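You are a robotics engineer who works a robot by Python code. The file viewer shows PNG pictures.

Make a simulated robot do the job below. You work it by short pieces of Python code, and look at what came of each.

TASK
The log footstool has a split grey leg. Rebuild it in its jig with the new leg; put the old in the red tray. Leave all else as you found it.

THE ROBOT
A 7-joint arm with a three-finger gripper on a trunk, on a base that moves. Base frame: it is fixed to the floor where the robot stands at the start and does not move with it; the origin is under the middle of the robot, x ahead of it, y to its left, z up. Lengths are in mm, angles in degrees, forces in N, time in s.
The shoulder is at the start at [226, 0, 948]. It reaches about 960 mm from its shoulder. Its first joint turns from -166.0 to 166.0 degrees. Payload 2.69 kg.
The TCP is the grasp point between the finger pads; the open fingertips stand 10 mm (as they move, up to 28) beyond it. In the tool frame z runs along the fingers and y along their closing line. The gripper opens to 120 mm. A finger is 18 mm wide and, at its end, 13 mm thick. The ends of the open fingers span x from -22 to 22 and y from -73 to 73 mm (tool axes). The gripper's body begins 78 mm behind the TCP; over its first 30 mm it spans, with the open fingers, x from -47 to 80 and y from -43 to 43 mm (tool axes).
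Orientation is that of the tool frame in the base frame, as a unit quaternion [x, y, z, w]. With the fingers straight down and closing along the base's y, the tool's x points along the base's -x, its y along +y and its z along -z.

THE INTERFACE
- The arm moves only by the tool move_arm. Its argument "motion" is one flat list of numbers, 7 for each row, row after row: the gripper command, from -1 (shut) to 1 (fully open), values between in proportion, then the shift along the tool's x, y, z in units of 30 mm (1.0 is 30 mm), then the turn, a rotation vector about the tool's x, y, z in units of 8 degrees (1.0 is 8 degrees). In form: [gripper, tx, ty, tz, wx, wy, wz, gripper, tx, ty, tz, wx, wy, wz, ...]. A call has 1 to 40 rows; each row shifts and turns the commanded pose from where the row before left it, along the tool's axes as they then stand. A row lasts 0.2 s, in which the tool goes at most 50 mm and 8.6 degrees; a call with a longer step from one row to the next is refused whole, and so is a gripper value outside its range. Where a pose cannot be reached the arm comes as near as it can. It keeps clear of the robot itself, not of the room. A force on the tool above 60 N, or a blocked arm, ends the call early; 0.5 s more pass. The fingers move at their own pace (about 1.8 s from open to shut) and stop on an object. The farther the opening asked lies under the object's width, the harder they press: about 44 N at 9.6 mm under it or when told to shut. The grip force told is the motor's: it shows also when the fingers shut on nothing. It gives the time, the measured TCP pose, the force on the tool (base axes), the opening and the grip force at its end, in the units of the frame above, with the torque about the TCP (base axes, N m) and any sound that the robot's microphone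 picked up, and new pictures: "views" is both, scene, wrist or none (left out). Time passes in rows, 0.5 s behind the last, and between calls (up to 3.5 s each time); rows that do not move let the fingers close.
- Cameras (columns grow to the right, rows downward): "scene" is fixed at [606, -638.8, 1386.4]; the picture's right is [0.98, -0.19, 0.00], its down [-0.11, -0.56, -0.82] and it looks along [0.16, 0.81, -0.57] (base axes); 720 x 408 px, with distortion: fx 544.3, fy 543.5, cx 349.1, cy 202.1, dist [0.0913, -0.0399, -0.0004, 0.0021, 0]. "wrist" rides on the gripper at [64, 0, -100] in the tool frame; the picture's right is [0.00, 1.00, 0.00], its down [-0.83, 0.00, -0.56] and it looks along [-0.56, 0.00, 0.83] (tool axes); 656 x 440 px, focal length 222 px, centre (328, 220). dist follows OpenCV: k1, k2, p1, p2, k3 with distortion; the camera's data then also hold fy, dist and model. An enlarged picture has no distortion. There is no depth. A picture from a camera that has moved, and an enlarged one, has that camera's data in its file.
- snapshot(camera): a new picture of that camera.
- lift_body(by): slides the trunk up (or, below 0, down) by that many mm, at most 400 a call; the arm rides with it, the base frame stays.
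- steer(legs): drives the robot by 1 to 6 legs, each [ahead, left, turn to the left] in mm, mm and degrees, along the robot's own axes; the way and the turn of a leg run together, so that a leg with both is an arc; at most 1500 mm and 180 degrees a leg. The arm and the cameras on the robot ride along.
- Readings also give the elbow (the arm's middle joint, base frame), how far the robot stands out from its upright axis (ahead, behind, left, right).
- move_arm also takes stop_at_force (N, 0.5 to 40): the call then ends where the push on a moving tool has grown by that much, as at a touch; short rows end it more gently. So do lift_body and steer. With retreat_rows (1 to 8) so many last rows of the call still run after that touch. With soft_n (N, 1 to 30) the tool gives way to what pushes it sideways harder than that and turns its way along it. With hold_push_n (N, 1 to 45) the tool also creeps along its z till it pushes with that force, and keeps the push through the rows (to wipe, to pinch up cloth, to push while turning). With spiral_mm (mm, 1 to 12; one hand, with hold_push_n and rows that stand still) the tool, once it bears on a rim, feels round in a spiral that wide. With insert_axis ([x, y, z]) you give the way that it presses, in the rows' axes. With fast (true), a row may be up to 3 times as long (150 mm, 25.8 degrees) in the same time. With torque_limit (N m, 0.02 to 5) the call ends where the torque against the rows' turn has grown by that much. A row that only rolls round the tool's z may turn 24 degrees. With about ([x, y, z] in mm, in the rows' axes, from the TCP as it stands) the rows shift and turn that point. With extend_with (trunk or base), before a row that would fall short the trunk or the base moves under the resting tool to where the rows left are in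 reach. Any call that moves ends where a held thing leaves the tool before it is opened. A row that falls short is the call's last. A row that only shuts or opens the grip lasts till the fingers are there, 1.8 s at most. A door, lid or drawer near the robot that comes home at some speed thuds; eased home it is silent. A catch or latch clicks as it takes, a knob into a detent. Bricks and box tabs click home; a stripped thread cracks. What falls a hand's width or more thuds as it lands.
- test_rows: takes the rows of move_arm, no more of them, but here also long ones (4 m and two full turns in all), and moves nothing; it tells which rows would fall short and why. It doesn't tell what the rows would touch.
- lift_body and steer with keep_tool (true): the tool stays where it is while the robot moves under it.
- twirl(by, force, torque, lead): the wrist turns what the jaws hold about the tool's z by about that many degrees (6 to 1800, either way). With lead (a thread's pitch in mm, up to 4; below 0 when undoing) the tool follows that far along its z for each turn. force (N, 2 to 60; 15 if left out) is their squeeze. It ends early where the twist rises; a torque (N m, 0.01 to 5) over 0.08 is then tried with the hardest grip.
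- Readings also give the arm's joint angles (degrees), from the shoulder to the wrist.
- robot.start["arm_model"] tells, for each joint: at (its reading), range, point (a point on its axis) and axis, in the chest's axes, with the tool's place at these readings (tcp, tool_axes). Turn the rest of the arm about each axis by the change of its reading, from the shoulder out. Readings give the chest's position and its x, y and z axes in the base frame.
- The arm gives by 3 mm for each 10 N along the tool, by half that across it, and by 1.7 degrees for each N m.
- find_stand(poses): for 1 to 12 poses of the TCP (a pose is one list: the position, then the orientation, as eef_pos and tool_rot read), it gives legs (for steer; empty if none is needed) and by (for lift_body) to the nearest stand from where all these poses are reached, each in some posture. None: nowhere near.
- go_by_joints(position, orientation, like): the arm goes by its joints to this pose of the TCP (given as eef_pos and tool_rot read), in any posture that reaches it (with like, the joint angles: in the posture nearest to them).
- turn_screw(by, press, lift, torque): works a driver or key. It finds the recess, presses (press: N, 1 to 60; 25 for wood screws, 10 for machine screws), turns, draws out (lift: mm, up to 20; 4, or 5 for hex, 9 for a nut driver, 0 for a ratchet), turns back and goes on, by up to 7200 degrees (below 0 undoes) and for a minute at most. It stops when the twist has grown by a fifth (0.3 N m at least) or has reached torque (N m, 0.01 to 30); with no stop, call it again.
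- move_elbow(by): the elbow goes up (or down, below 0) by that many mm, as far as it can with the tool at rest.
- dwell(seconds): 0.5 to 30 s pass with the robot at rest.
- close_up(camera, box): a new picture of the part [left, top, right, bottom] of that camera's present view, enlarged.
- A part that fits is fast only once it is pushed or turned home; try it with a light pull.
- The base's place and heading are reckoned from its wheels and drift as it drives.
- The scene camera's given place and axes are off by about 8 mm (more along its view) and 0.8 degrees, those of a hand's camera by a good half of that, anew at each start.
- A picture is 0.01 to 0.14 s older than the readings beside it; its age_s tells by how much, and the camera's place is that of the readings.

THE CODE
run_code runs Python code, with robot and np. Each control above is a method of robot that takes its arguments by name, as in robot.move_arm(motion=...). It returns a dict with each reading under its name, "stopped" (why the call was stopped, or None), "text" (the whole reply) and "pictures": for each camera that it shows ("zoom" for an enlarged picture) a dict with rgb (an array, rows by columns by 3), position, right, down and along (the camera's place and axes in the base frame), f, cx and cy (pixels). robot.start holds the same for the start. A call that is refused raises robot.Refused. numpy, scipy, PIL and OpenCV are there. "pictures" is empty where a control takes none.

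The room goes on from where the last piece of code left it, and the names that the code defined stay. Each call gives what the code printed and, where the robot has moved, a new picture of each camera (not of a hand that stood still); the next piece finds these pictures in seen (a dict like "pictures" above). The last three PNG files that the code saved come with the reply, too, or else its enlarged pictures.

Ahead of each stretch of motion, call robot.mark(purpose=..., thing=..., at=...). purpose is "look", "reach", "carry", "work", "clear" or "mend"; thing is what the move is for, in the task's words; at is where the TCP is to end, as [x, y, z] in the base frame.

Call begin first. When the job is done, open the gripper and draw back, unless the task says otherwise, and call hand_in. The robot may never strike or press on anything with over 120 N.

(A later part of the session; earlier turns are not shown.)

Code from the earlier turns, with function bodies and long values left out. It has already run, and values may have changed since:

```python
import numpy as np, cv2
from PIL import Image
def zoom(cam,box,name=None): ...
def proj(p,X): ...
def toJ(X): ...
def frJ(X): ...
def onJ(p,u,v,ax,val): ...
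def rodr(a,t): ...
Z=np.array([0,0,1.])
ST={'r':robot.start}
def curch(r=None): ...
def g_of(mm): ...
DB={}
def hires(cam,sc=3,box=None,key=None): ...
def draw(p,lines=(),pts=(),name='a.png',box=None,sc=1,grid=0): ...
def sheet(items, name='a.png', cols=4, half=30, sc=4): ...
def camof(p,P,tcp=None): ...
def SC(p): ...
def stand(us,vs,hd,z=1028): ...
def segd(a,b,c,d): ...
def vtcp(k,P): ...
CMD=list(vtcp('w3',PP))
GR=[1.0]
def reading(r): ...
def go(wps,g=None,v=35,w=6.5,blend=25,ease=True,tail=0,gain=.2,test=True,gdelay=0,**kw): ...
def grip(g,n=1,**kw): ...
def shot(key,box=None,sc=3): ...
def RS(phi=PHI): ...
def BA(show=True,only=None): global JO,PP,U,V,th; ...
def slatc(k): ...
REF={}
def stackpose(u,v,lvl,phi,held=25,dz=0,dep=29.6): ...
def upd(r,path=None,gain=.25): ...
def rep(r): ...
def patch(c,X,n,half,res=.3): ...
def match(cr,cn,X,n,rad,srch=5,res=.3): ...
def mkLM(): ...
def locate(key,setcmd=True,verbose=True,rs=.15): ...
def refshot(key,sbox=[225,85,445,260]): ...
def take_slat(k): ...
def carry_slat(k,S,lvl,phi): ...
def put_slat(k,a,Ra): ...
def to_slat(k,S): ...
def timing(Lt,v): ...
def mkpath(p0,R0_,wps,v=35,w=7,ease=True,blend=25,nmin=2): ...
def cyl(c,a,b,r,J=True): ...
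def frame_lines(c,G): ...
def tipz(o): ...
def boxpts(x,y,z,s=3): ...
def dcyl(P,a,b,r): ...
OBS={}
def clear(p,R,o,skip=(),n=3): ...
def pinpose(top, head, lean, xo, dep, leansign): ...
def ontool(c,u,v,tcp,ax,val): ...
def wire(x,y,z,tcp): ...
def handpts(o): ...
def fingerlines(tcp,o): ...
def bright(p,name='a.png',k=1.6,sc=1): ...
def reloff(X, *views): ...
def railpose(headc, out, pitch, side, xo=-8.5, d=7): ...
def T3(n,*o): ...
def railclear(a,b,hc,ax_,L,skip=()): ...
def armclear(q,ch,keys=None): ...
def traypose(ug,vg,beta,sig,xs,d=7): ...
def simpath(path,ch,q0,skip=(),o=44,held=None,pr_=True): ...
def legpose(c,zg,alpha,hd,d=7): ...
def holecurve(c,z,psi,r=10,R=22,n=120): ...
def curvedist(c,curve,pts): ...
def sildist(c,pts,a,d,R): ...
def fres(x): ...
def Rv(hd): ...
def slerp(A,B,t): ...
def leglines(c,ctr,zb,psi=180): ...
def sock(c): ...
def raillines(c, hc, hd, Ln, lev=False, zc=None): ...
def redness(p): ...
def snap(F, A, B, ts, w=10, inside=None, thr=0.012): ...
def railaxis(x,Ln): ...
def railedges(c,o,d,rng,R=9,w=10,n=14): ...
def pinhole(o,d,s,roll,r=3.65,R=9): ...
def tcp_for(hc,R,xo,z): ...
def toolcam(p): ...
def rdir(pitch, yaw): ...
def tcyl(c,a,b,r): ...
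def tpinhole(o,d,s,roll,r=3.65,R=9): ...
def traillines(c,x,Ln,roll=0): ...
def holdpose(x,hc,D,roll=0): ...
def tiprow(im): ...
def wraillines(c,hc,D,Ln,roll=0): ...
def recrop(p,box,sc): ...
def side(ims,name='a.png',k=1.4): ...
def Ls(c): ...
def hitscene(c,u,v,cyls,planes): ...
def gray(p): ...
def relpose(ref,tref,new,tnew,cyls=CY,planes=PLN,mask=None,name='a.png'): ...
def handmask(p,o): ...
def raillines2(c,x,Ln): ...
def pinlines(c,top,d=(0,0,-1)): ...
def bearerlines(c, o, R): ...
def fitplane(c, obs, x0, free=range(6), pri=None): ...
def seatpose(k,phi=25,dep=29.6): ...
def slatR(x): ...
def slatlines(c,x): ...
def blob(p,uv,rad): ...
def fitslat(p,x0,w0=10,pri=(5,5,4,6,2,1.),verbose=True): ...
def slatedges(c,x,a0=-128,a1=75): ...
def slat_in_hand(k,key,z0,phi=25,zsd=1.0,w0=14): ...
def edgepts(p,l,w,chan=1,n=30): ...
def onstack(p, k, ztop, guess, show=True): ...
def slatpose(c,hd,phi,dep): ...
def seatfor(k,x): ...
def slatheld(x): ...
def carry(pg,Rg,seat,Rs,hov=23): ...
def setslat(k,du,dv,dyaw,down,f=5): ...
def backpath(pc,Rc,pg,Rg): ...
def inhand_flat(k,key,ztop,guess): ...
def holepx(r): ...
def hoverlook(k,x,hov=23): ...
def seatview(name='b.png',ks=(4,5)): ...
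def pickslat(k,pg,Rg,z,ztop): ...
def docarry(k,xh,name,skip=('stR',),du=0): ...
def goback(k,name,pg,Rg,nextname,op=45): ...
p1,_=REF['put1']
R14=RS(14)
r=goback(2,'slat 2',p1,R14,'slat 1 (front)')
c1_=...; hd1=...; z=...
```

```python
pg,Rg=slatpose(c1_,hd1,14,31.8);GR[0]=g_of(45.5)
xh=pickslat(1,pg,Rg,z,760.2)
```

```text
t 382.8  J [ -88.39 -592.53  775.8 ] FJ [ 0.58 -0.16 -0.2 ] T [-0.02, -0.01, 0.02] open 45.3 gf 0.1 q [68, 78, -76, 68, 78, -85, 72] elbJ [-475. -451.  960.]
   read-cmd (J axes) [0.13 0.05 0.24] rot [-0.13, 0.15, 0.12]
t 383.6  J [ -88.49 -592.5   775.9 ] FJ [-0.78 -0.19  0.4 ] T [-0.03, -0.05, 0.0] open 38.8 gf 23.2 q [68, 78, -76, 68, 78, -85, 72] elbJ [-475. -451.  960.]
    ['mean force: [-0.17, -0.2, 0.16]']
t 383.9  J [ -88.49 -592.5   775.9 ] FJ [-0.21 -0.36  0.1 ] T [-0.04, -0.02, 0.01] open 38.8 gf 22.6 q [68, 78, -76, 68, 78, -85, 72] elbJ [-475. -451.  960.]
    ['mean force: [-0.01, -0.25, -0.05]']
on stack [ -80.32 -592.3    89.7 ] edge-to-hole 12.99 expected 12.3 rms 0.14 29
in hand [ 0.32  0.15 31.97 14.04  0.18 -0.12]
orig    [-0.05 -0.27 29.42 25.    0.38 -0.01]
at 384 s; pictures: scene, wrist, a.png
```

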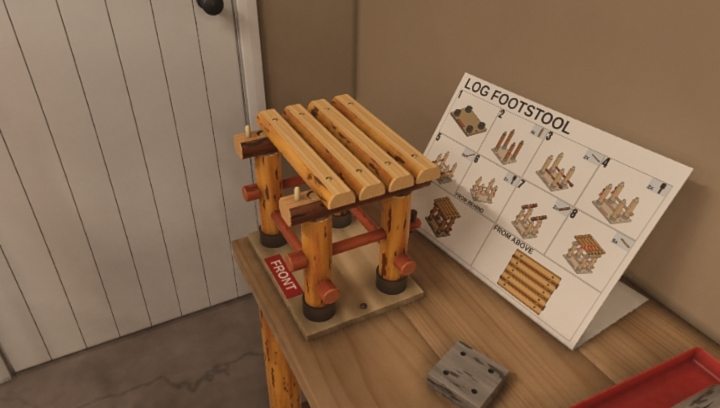

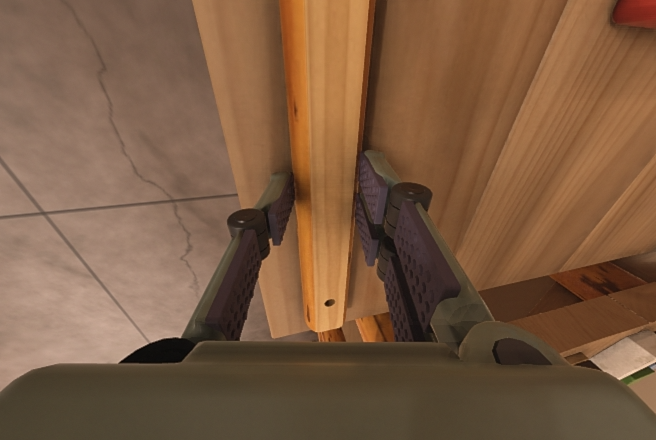

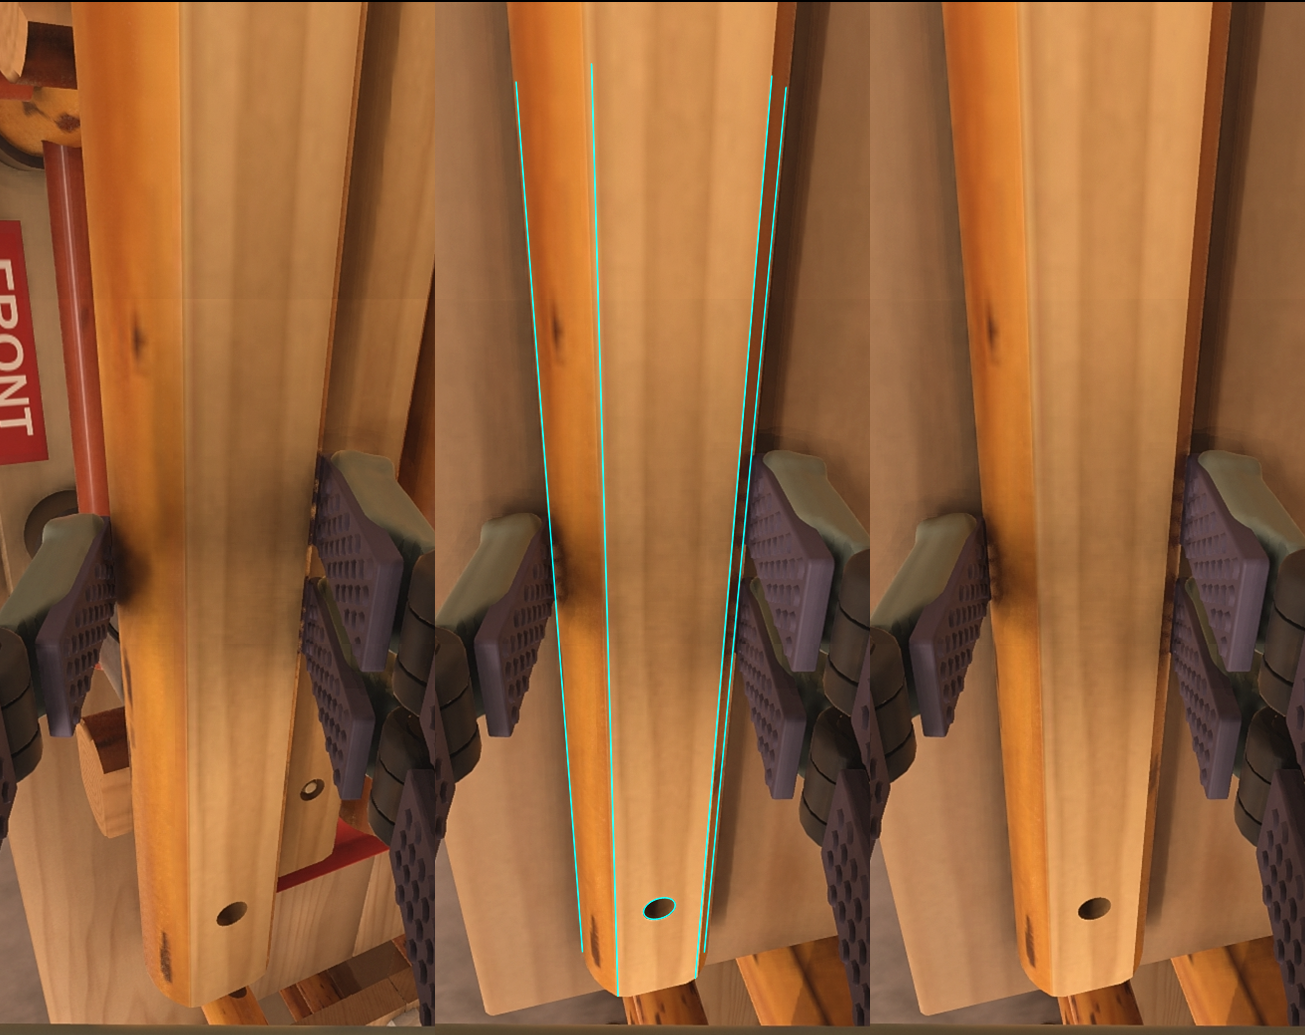

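```python
r=docarry(1,xh,'slat 1 (front)')
```

```text
[310. 306. 283. 253. 224. 200. 169. 137. 106.  77.  54.  35.  34.  35.  36.  36.  37.  37.  25.  11.   4.   2.]
[15.0, 42.5, 73.4, 100.8, 128.2, 155.7, 183.1, 210.5, 197.2, 189.5, 167.5, 130.8, 94.4, 63.6, 49.9, 45.3, 45.8, 51.4, 39.9, 26.2, 19.9, 18.0]
t 388.6  J [-100.34   -1.08 1034.2 ] FJ [-0.58  0.89 -0.4 ] T [0.0, -0.01, 0.04] open 38.8 gf 22.1 q [32, 114, -68, 111, 107, -94, 158] elbJ [-308. -323. 1184.]
   read-cmd (J axes) [-0.39 -0.09  2.46] rot [-0.14, 0.38, 0.04]
at 389 s; pictures: scene, wrist
```

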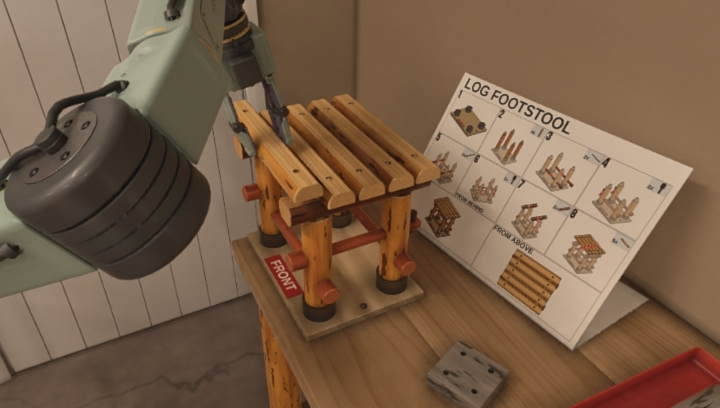

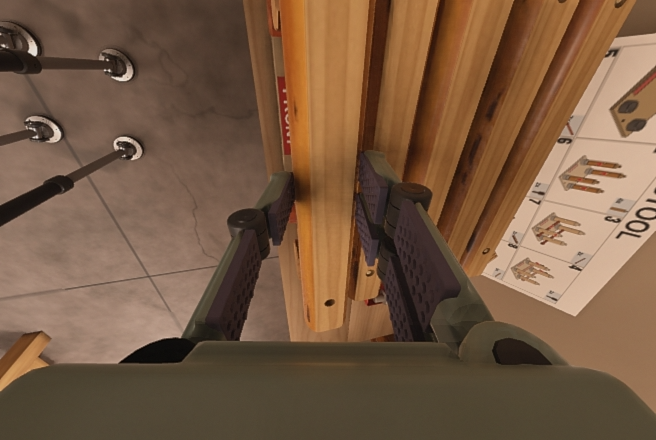

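```python
if r: out=hoverlook(1,xh)
```

```text
locate s1hov2 J [ -99.72   -0.05 1033.14] fit-cmd [0.22 0.94 1.4 ] rot [-0.08, 0.23, -0.12] sd [1.42, 1.13, 1.08] S2(0.2) S3(0.4)
hole px shift [-0.07 -0.08]
prior [-100.2    -0.83 1033.11]
tool model offsets: right [ 0.29  0.42 23.28] left [ 0.2   0.42 23.95] up [-0. -0.  1.]
right hole tri [0.1, 0.1] offset [ 0.21  0.98 23.67]
left hole offset [-0.54  0.98 23.94]
at 389 s; pictures: a.png, b.png
```

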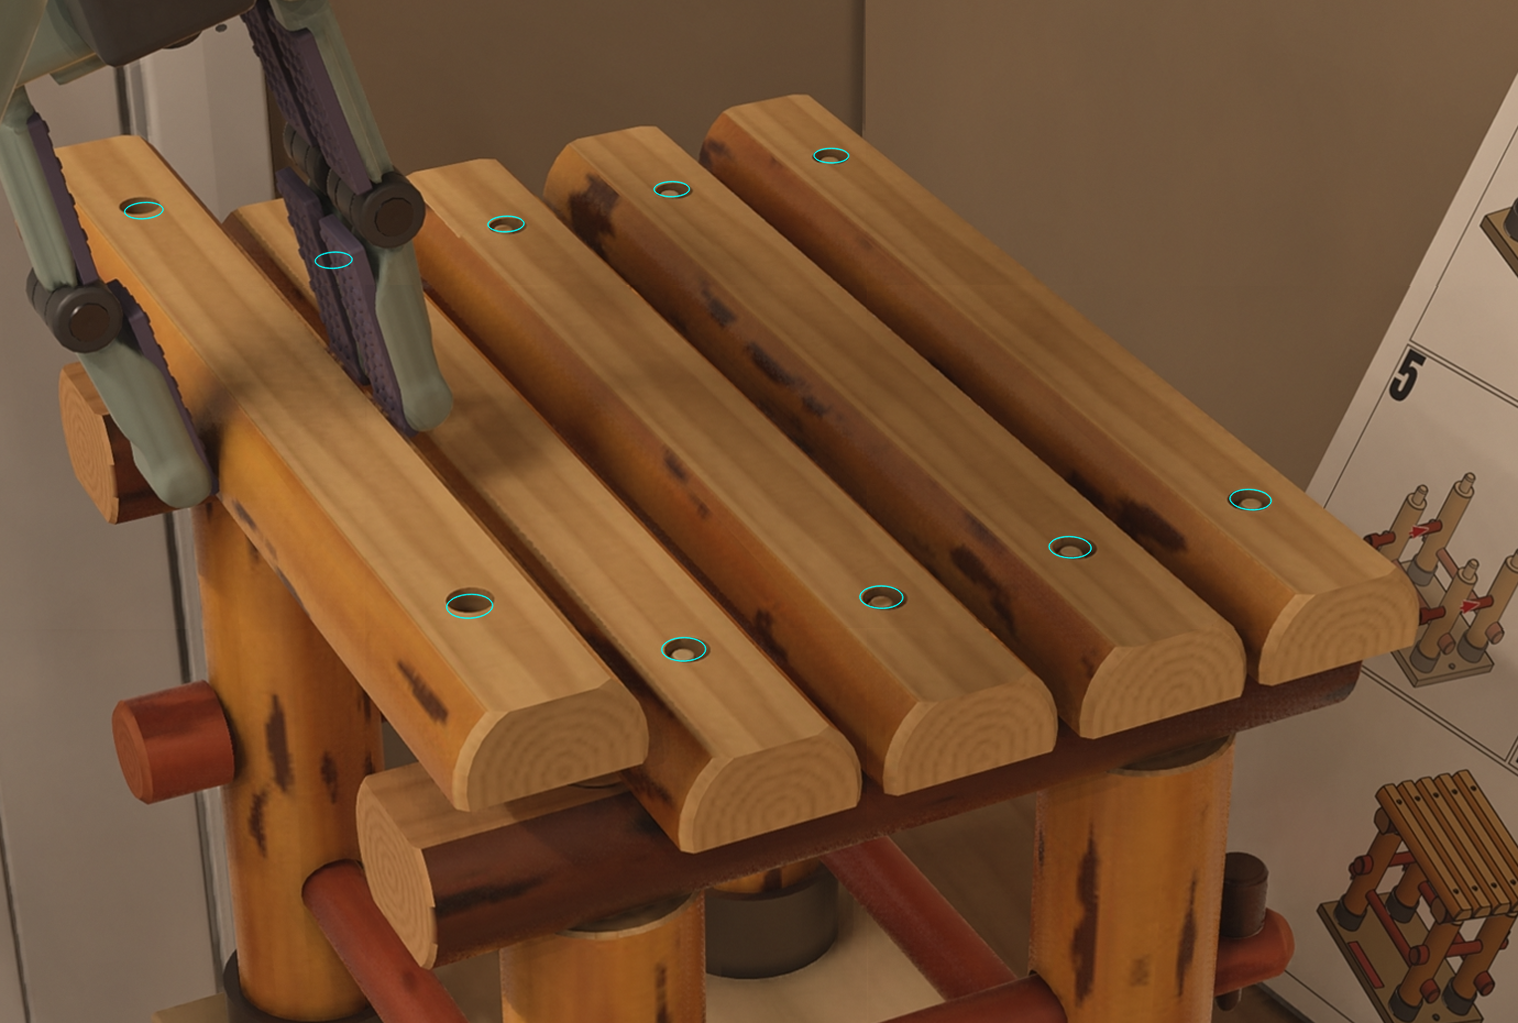

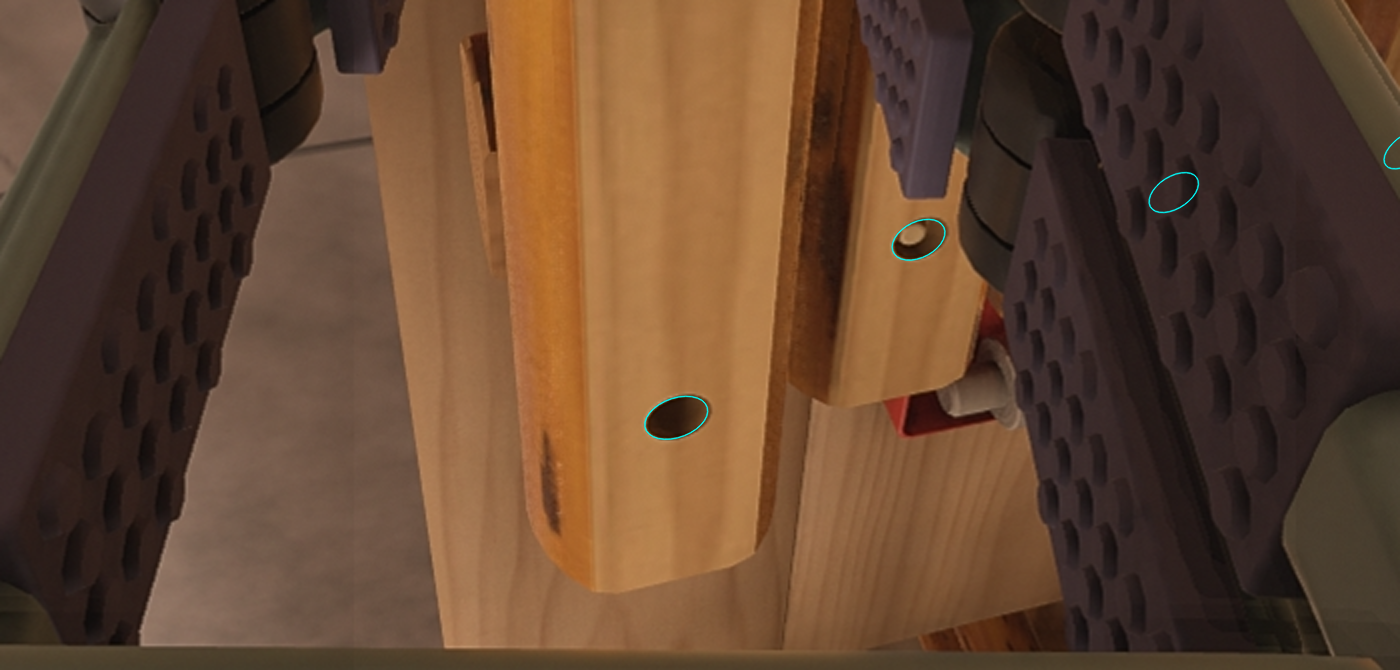

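```python
r=setslat(1,0,-0.9,-.1,23.3,f=3.5)
```

```text
t 390.7  J [ -99.93   -3.28 1010.6 ] FJ [-0.34  0.62 -0.3 ] T [0.0, -0.01, 0.04] open 38.8 gf 22.8 q [33, 112, -70, 114, 105, -93, 159] elbJ [-304. -330. 1172.]
   read-cmd (J axes) [ 0.02 -1.39  2.16] rot [-0.21, 0.31, -0.06]
went down 23.600000000000023
at 391 s; pictures: scene, wrist, a.png, b.png
```

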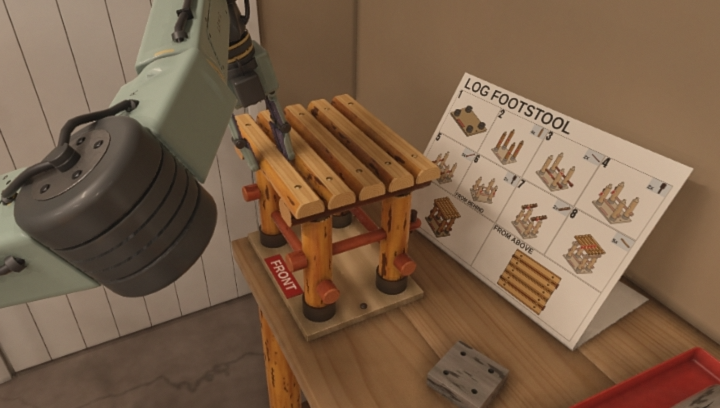

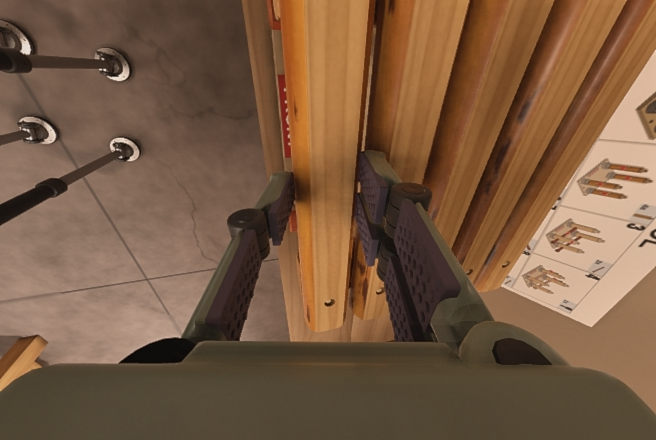

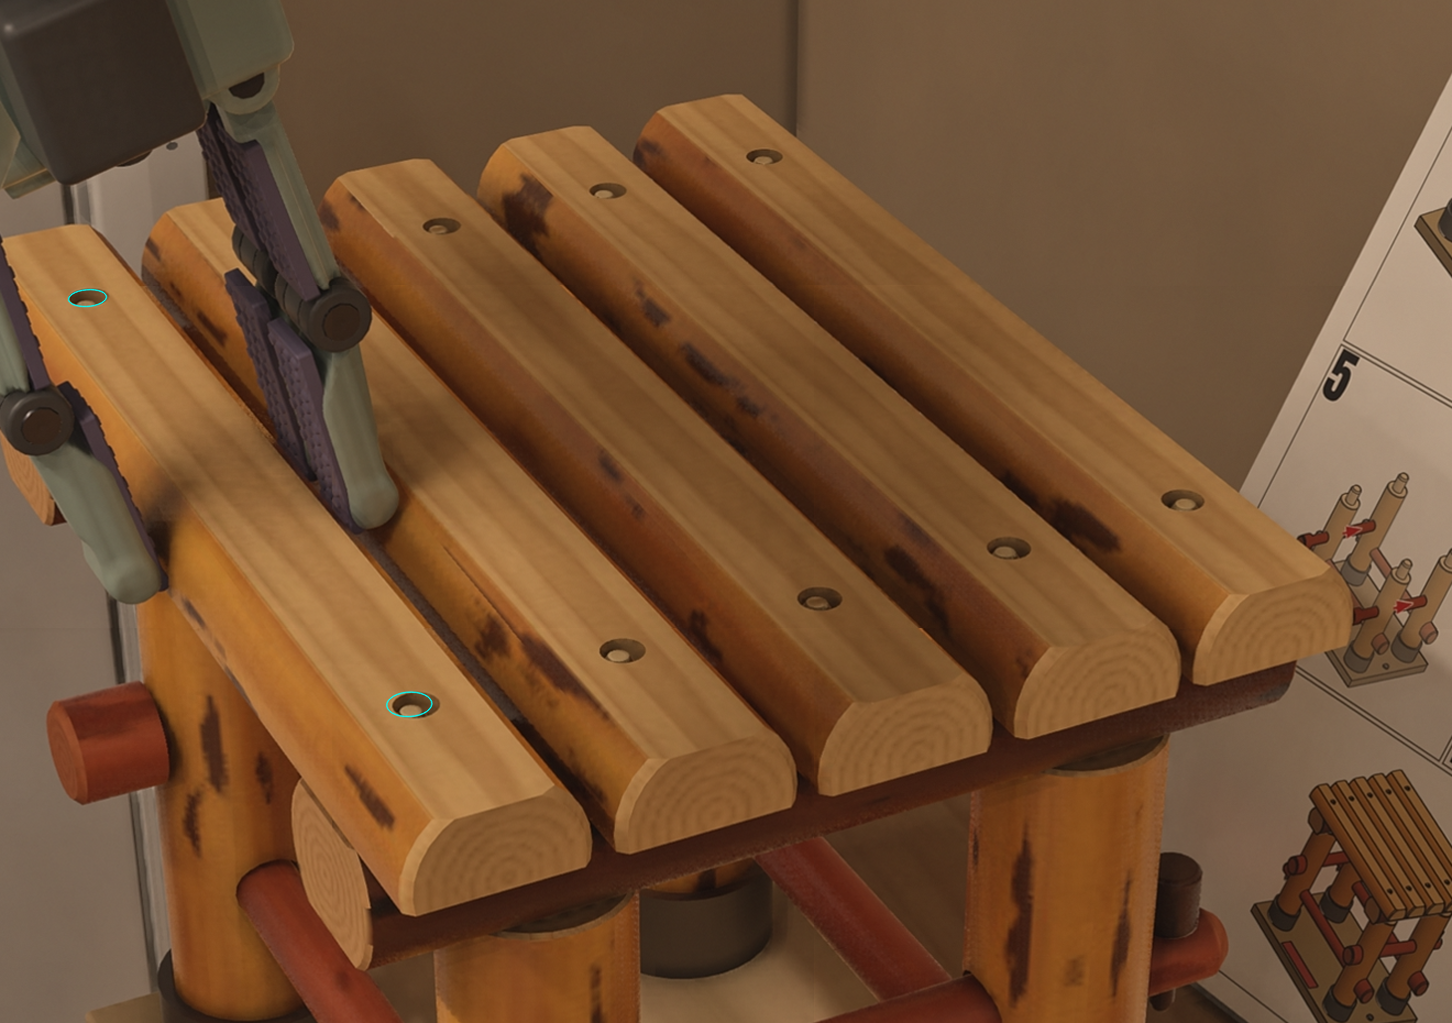

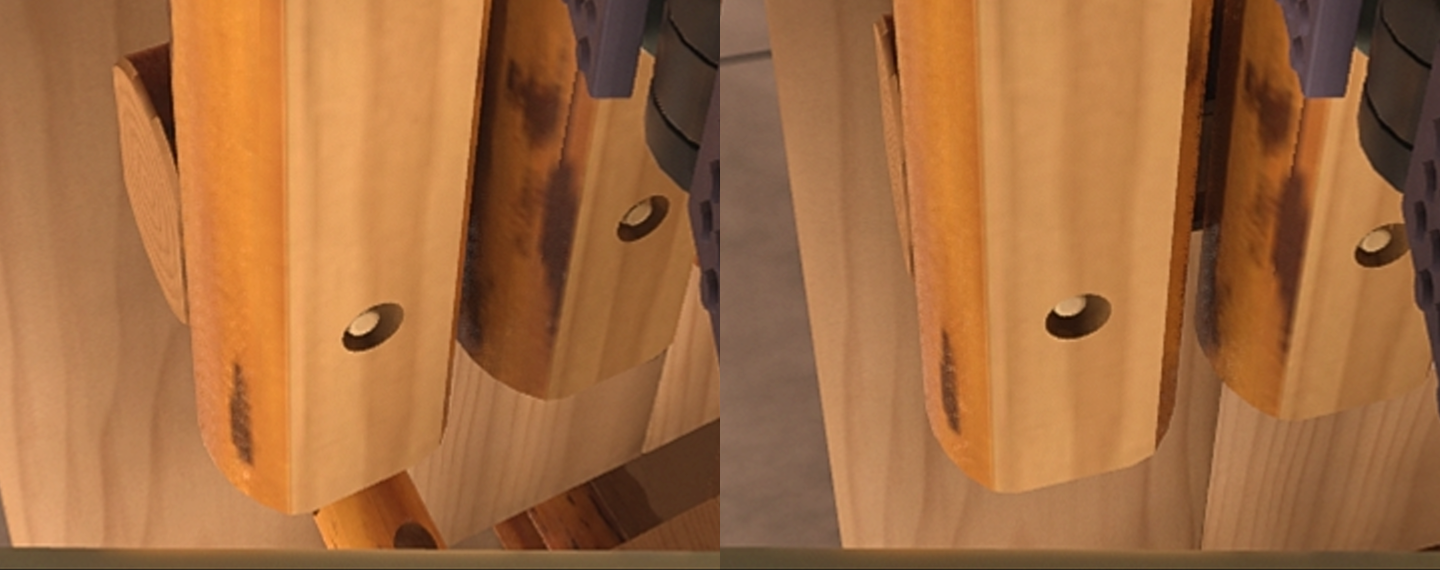

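```python
OBS.pop('stR');OBS['sl1']=([-91.8,-140,978.5],[-91.8,140,978.5],20)
Rf=rodr(Z,np.radians(18))@CMD[1]
wpf=[(CMD[0]-CMD[1][:,2]*42,CMD[1]),(frJ([-175,0,1135]),Rf)]
path=mkpath(CMD[0],CMD[1],wpf,v=30,w=6,blend=15)
q=simpath(path,curch(),ST['r']['joint angles'],o=60)
robot.mark(purpose='clear',thing='slat 1 (front) and the finished footstool',at=wpf[1][0].tolist())
r=grip(g_of(43),1)
r=go(wpf,g=1.0,gdelay=4,v=30,w=6,blend=15,gain=0)
```

```text
[-102, -2, 1016] [32, 111, -69, 113, 105, -95, 160] 2 (4.2, 'finger', 'sl2') (115, 'fl', 'sl1')
[-107, -2, 1035] [31, 110, -66, 112, 105, -98, 160] 3 (23.4, 'finger', 'sl2') (134, 'fl', 'sl1')
[-118, -2, 1059] [31, 111, -62, 111, 107, -102, 158] 4 (43.4, 'finger', 'sl1') (160, 'fl', 'sl1')
[-134, -1, 1081] [31, 111, -58, 111, 109, -104, 155] 4 (64.7, 'finger', 'sl1') (186, 'fl', 'sl1')
[-151, -1, 1103] [33, 113, -55, 111, 113, -104, 151] 4 (88.3, 'finger', 'sl1') (212, 'fl', 'sl1')
[-163, 0, 1120] [34, 115, -53, 110, 116, -104, 148] 3 (106.8, 'finger', 'sl1') (231, 'fl', 'sl1')
[-171, 0, 1129] [33, 114, -51, 110, 117, -106, 147] 2 (118.1, 'finger', 'sl1') (243, 'fl', 'sl1')
[-174, 0, 1134] [33, 115, -51, 110, 117, -106, 146] 1 (123.1, 'finger', 'sl1') (248, 'fl', 'sl1')
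[-175, 0, 1135] [33, 115, -50, 110, 118, -106, 146] 0 (124.6, 'finger', 'sl1') (250, 'fl', 'sl1')
t 391.3  J [ -99.86   -3.4  1010.5 ] FJ [-0.14 -0.48  0.4 ] T [-0.01, 0.03, 0.02] open 43.1 gf 0.1 q [33, 112, -70, 114, 105, -93, 159] elbJ [-304. -330. 1172.]
    ['mean force: [-0.66, 0.73, -0.05]']
t 393.6  J [-175.14   -1.13 1137.3 ] FJ [-0.69 -0.22 -0.7 ] T [0.01, -0.03, 0.0] open 119.7 gf 0.1 q [35, 116, -51, 110, 119, -104, 145] elbJ [-328. -333. 1206.]
   read-cmd (J axes) [-0.14 -1.13  2.3 ] rot [-0.24, 0.44, 0.38]
at 394 s; pictures: scene, wrist
```

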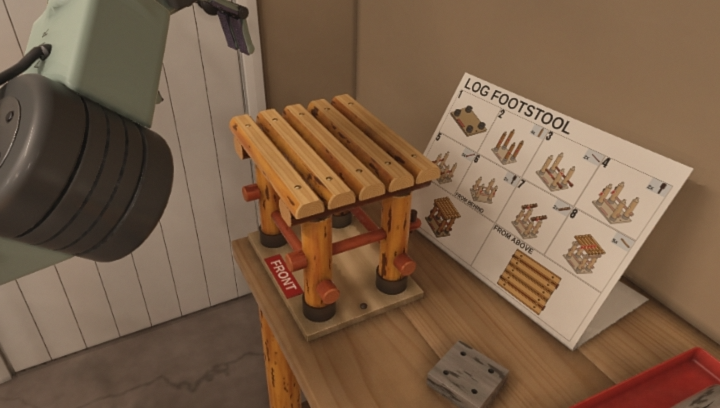

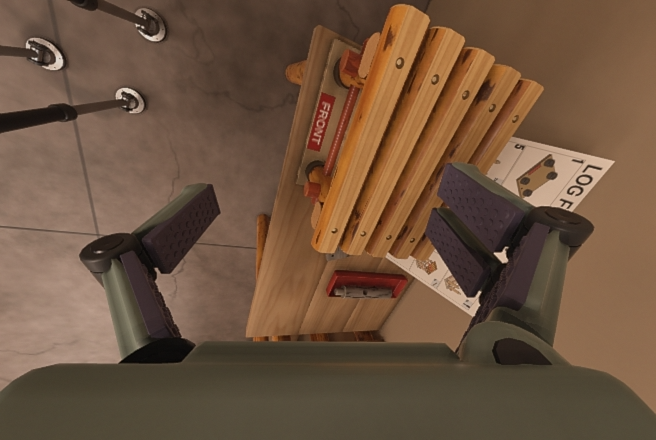

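```python
s=hires('scene',6,[215,80,455,345],'finalS');bright(s,'a.png',1.25,.9)
st=np.asarray(robot.start['pictures']['scene']['rgb'] if 'pictures' in robot.start else robot.start['scene']['rgb']).astype(np.uint8);nw=np.asarray(seen['scene']['rgb']).astype(np.uint8)
Image.fromarray(np.vstack([cv2.resize(i[50:,200:],None,fx=2,fy=2,interpolation=cv2.INTER_CUBIC) for i in(st,nw)])).save('b.png')
h=hires('wrist',4,[240,0,560,340],'finalW');bright(h,'c.png',1.3,1)
cs=SC(s)
for k in range(1,6):
    for sv in(-1,1):
        X=[(k-3)*45.9-.25,sv*100.3,994.06];p_=proj(cs,frJ(X))[0];b_=blob(s,p_,34)
        print(k,sv,None if b_ is None else np.round(onJ(cs,*b_,1,X[1])-X,1))
```

```text
1 -1 [ 1.3  0.  -1. ]
1 1 [ 0.3 -0.  -0.8]
2 -1 [ 1.1  0.  -0.4]
2 1 [-0.1 -0.  -0.3]
3 -1 [ 1.1  0.  -0.6]
3 1 [ 0.6 -0.  -0.6]
4 -1 [ 1.4  0.  -0.5]
4 1 [ 0.8 -0.  -0.6]
5 -1 [-0.3  0.  -0. ]
5 1 [-0.1 -0.  -0.2]
at 394 s; pictures: a.png, b.png, c.png
```

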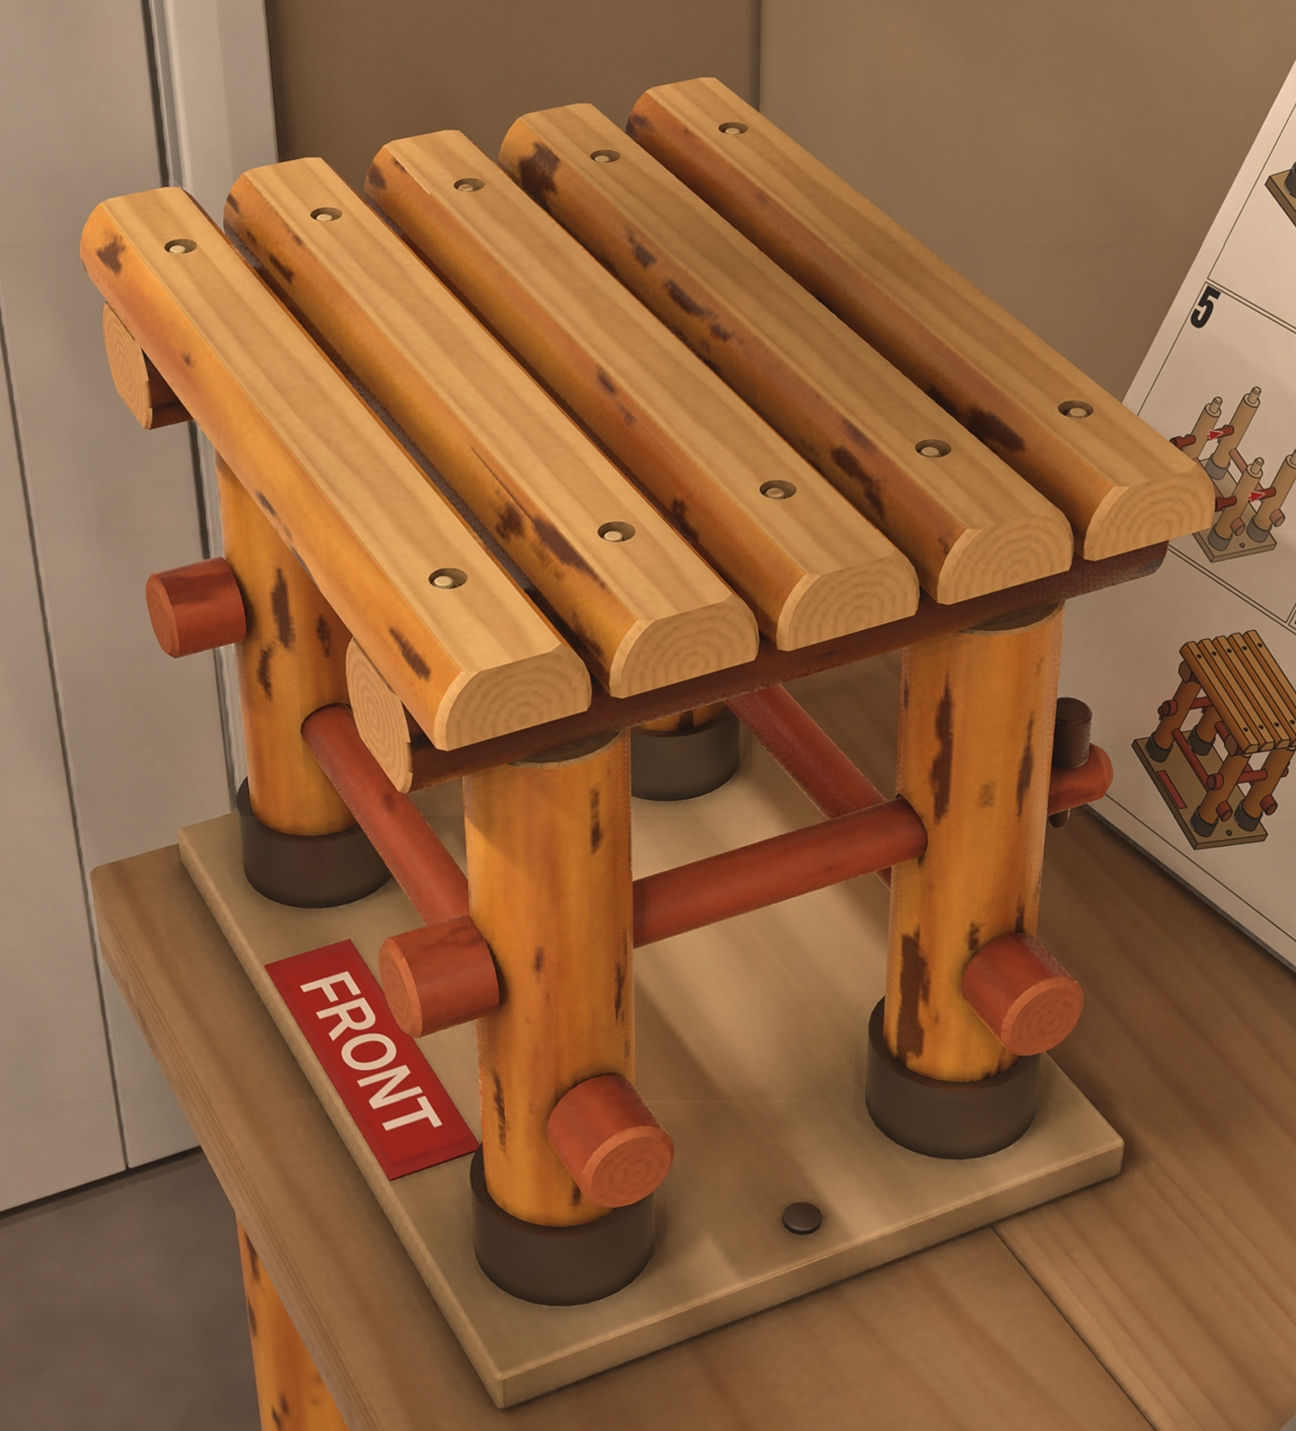

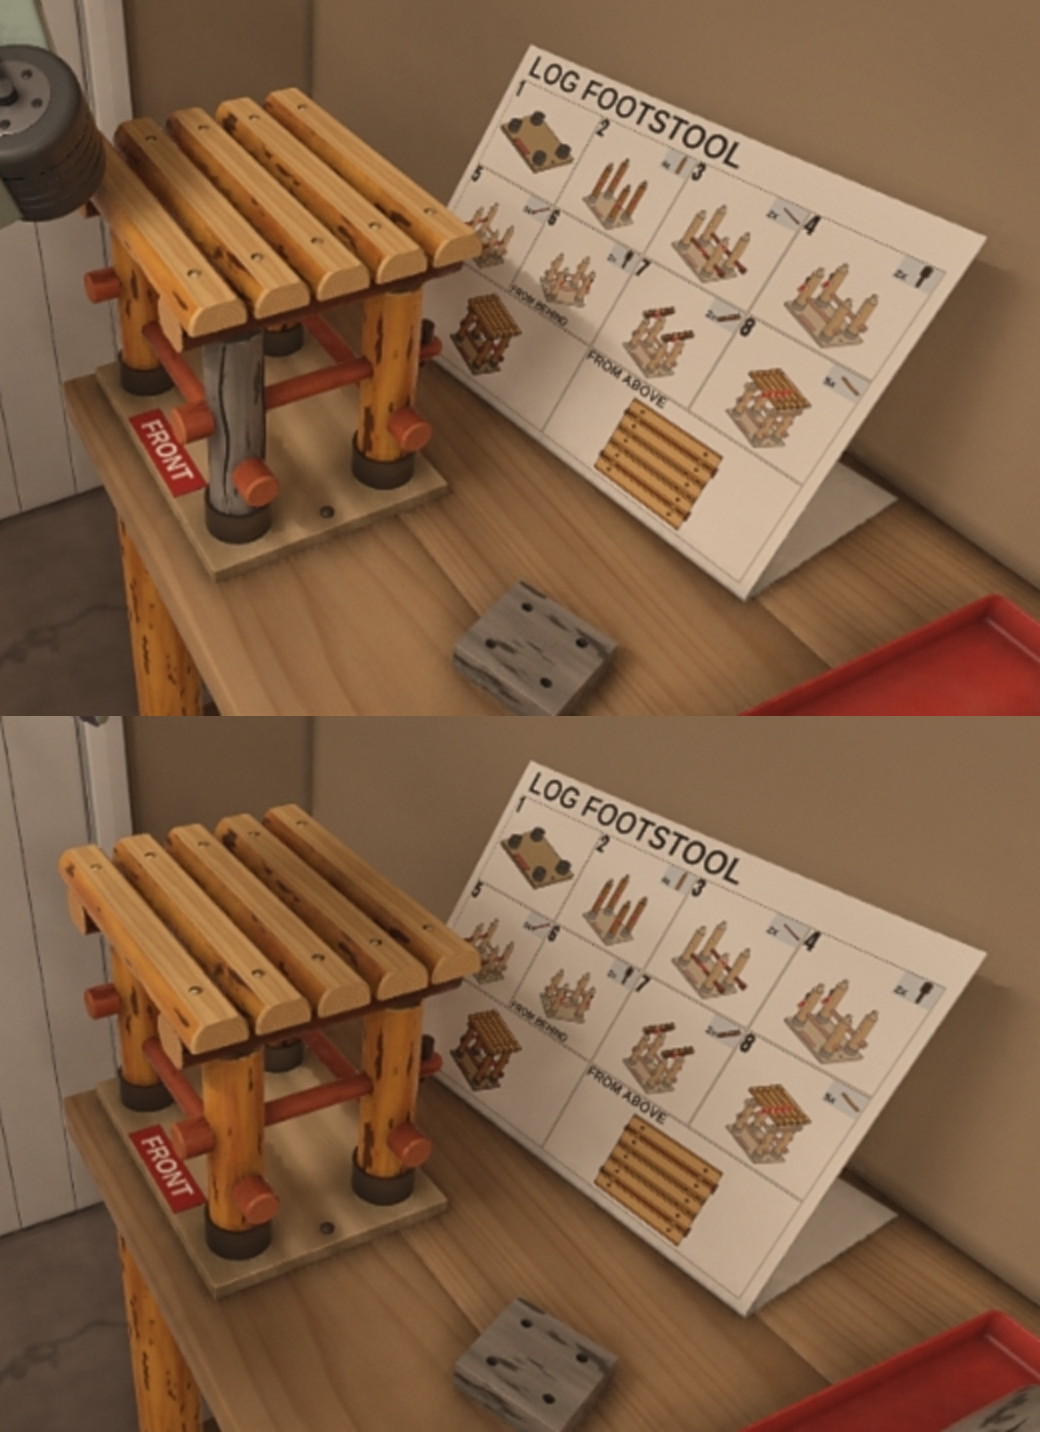

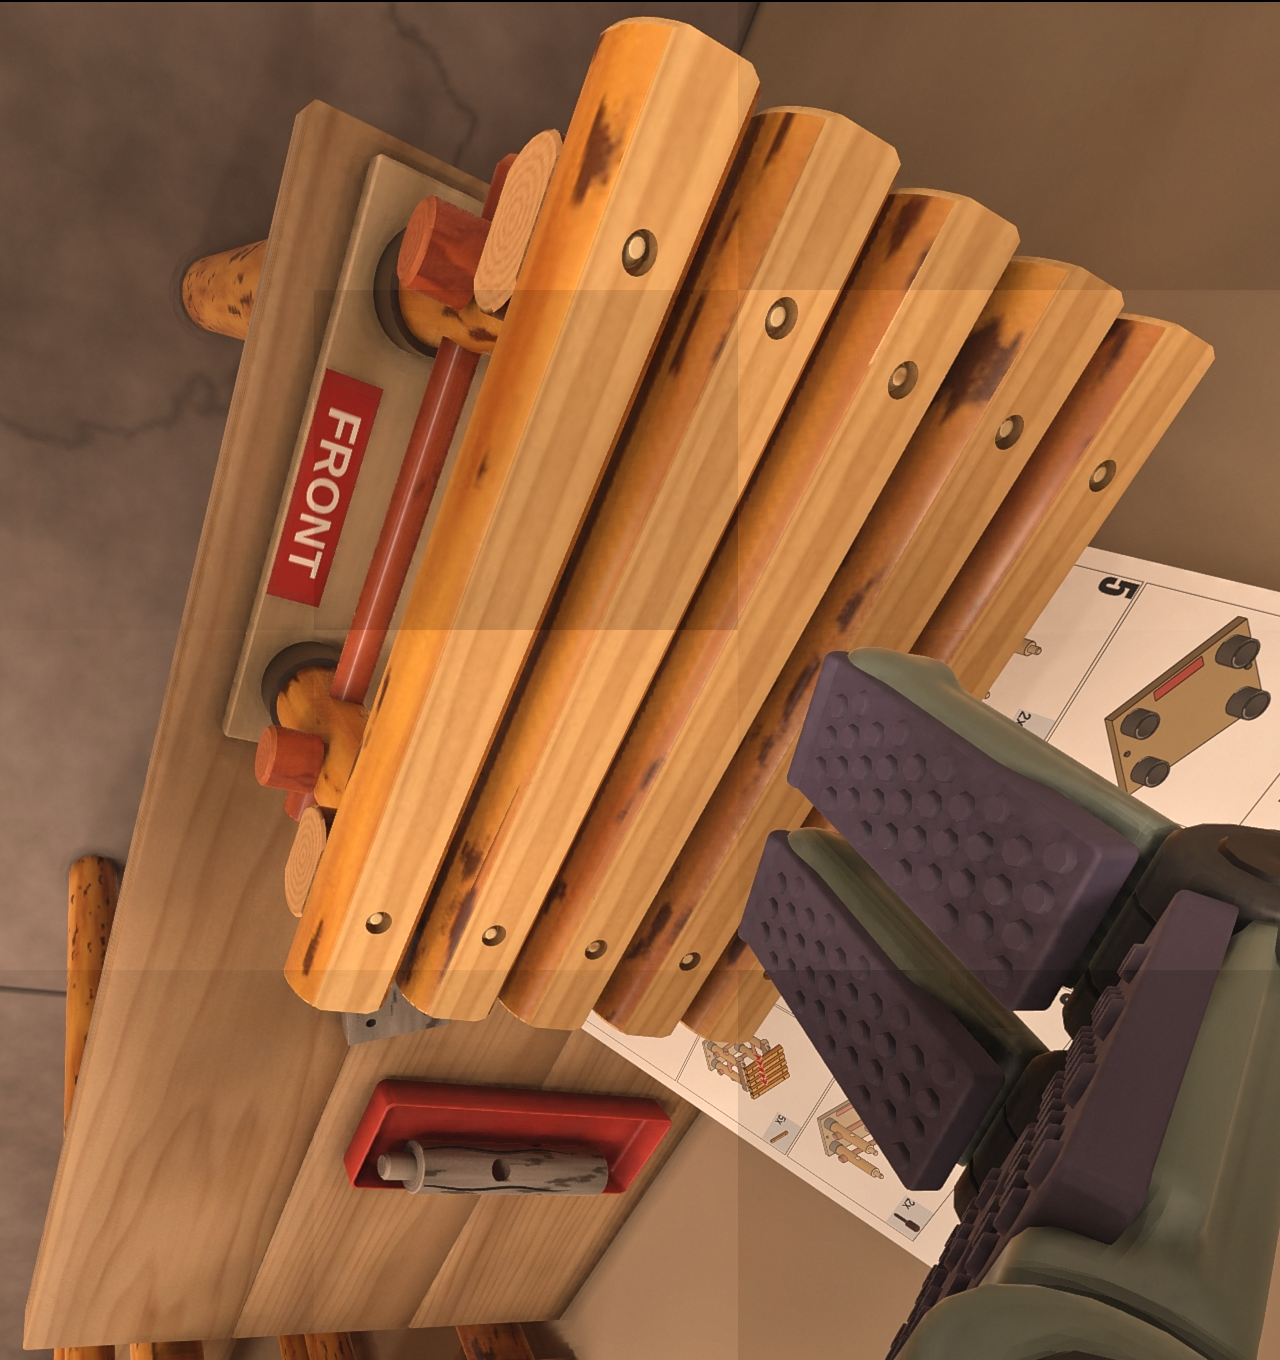

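```python
items=[]
for k in['srhomeF','bhov2','s1hov2','s2hov2','s3hov2','s4hov2','srins','finalW']:
    p=DB[k];tcp=p.get('fit',p.get('prior',p['tcp']));c=camof(p,PP,tcp)
    for nm,X in(('head',[-66,132.8,842]),('tip',[-66,132.8,810])):
        uv=proj(c,frJ(X))[0];H_,W_=p['rgb'].shape[:2]
        print(k,nm,np.round(uv),0<uv[0]<W_ and 0<uv[1]<H_)
    uv=proj(c,frJ([-66,132.8,826]))[0]
    if 0<uv[0]<W_+30 and -30<uv[1]<H_:items.append((dict(rgb=draw(c,pts=[frJ([-66,132.8,842]),frJ([-66,132.8,809])],name=None)),uv[0],uv[1],k))
z=zoom('wrist',[335,25,385,75]);bright(z,'b.png',1.6)
sheet(items,'a.png',cols=3,half=75,sc=3)
```

```text
srhomeF head [1629.  651.] True
srhomeF tip [1540.  578.] True
bhov2 head [1506.  206.] True
bhov2 tip [1430.  207.] True
s1hov2 head [492. -69.] False
s1hov2 tip [474. -37.] False
s2hov2 head [ 216. -122.] False
s2hov2 tip [209. -82.] False
s3hov2 head [  21. -141.] False
s3hov2 tip [ 38. -96.] False
s4hov2 head [ -29. -120.] False
s4hov2 tip [ 17. -77.] False
srins head [1108.  268.] False
srins tip [1051.  147.] False
finalW head [531. 189.] True
finalW tip [498. 197.] True
at 394 s; pictures: b.png, a.png
```

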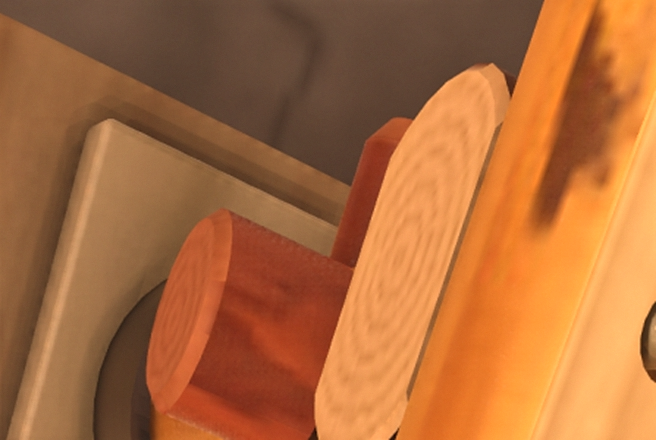

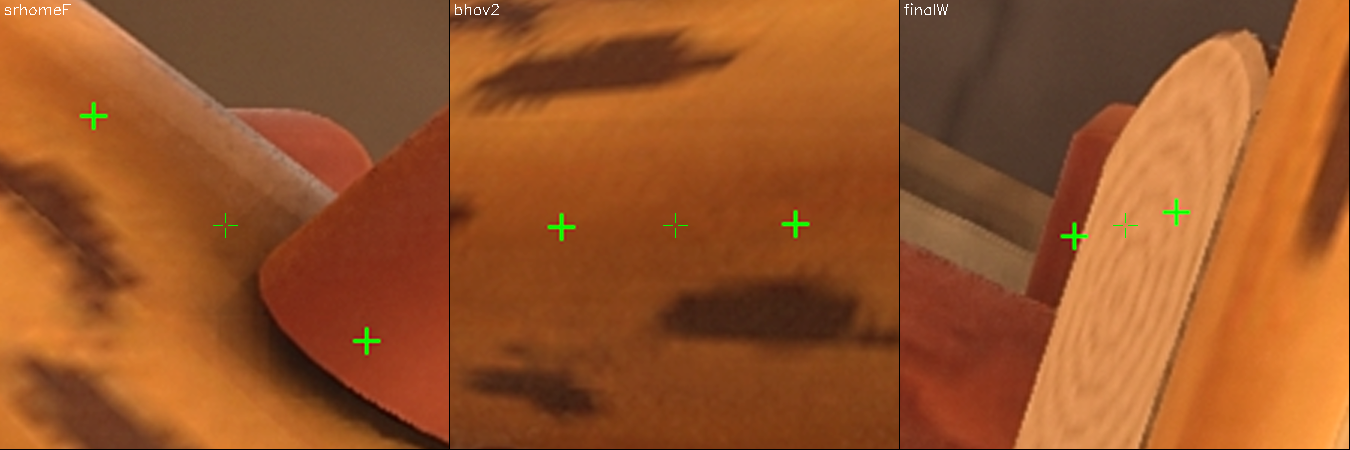

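Request:
hand_in()

```text
Handed in.
```

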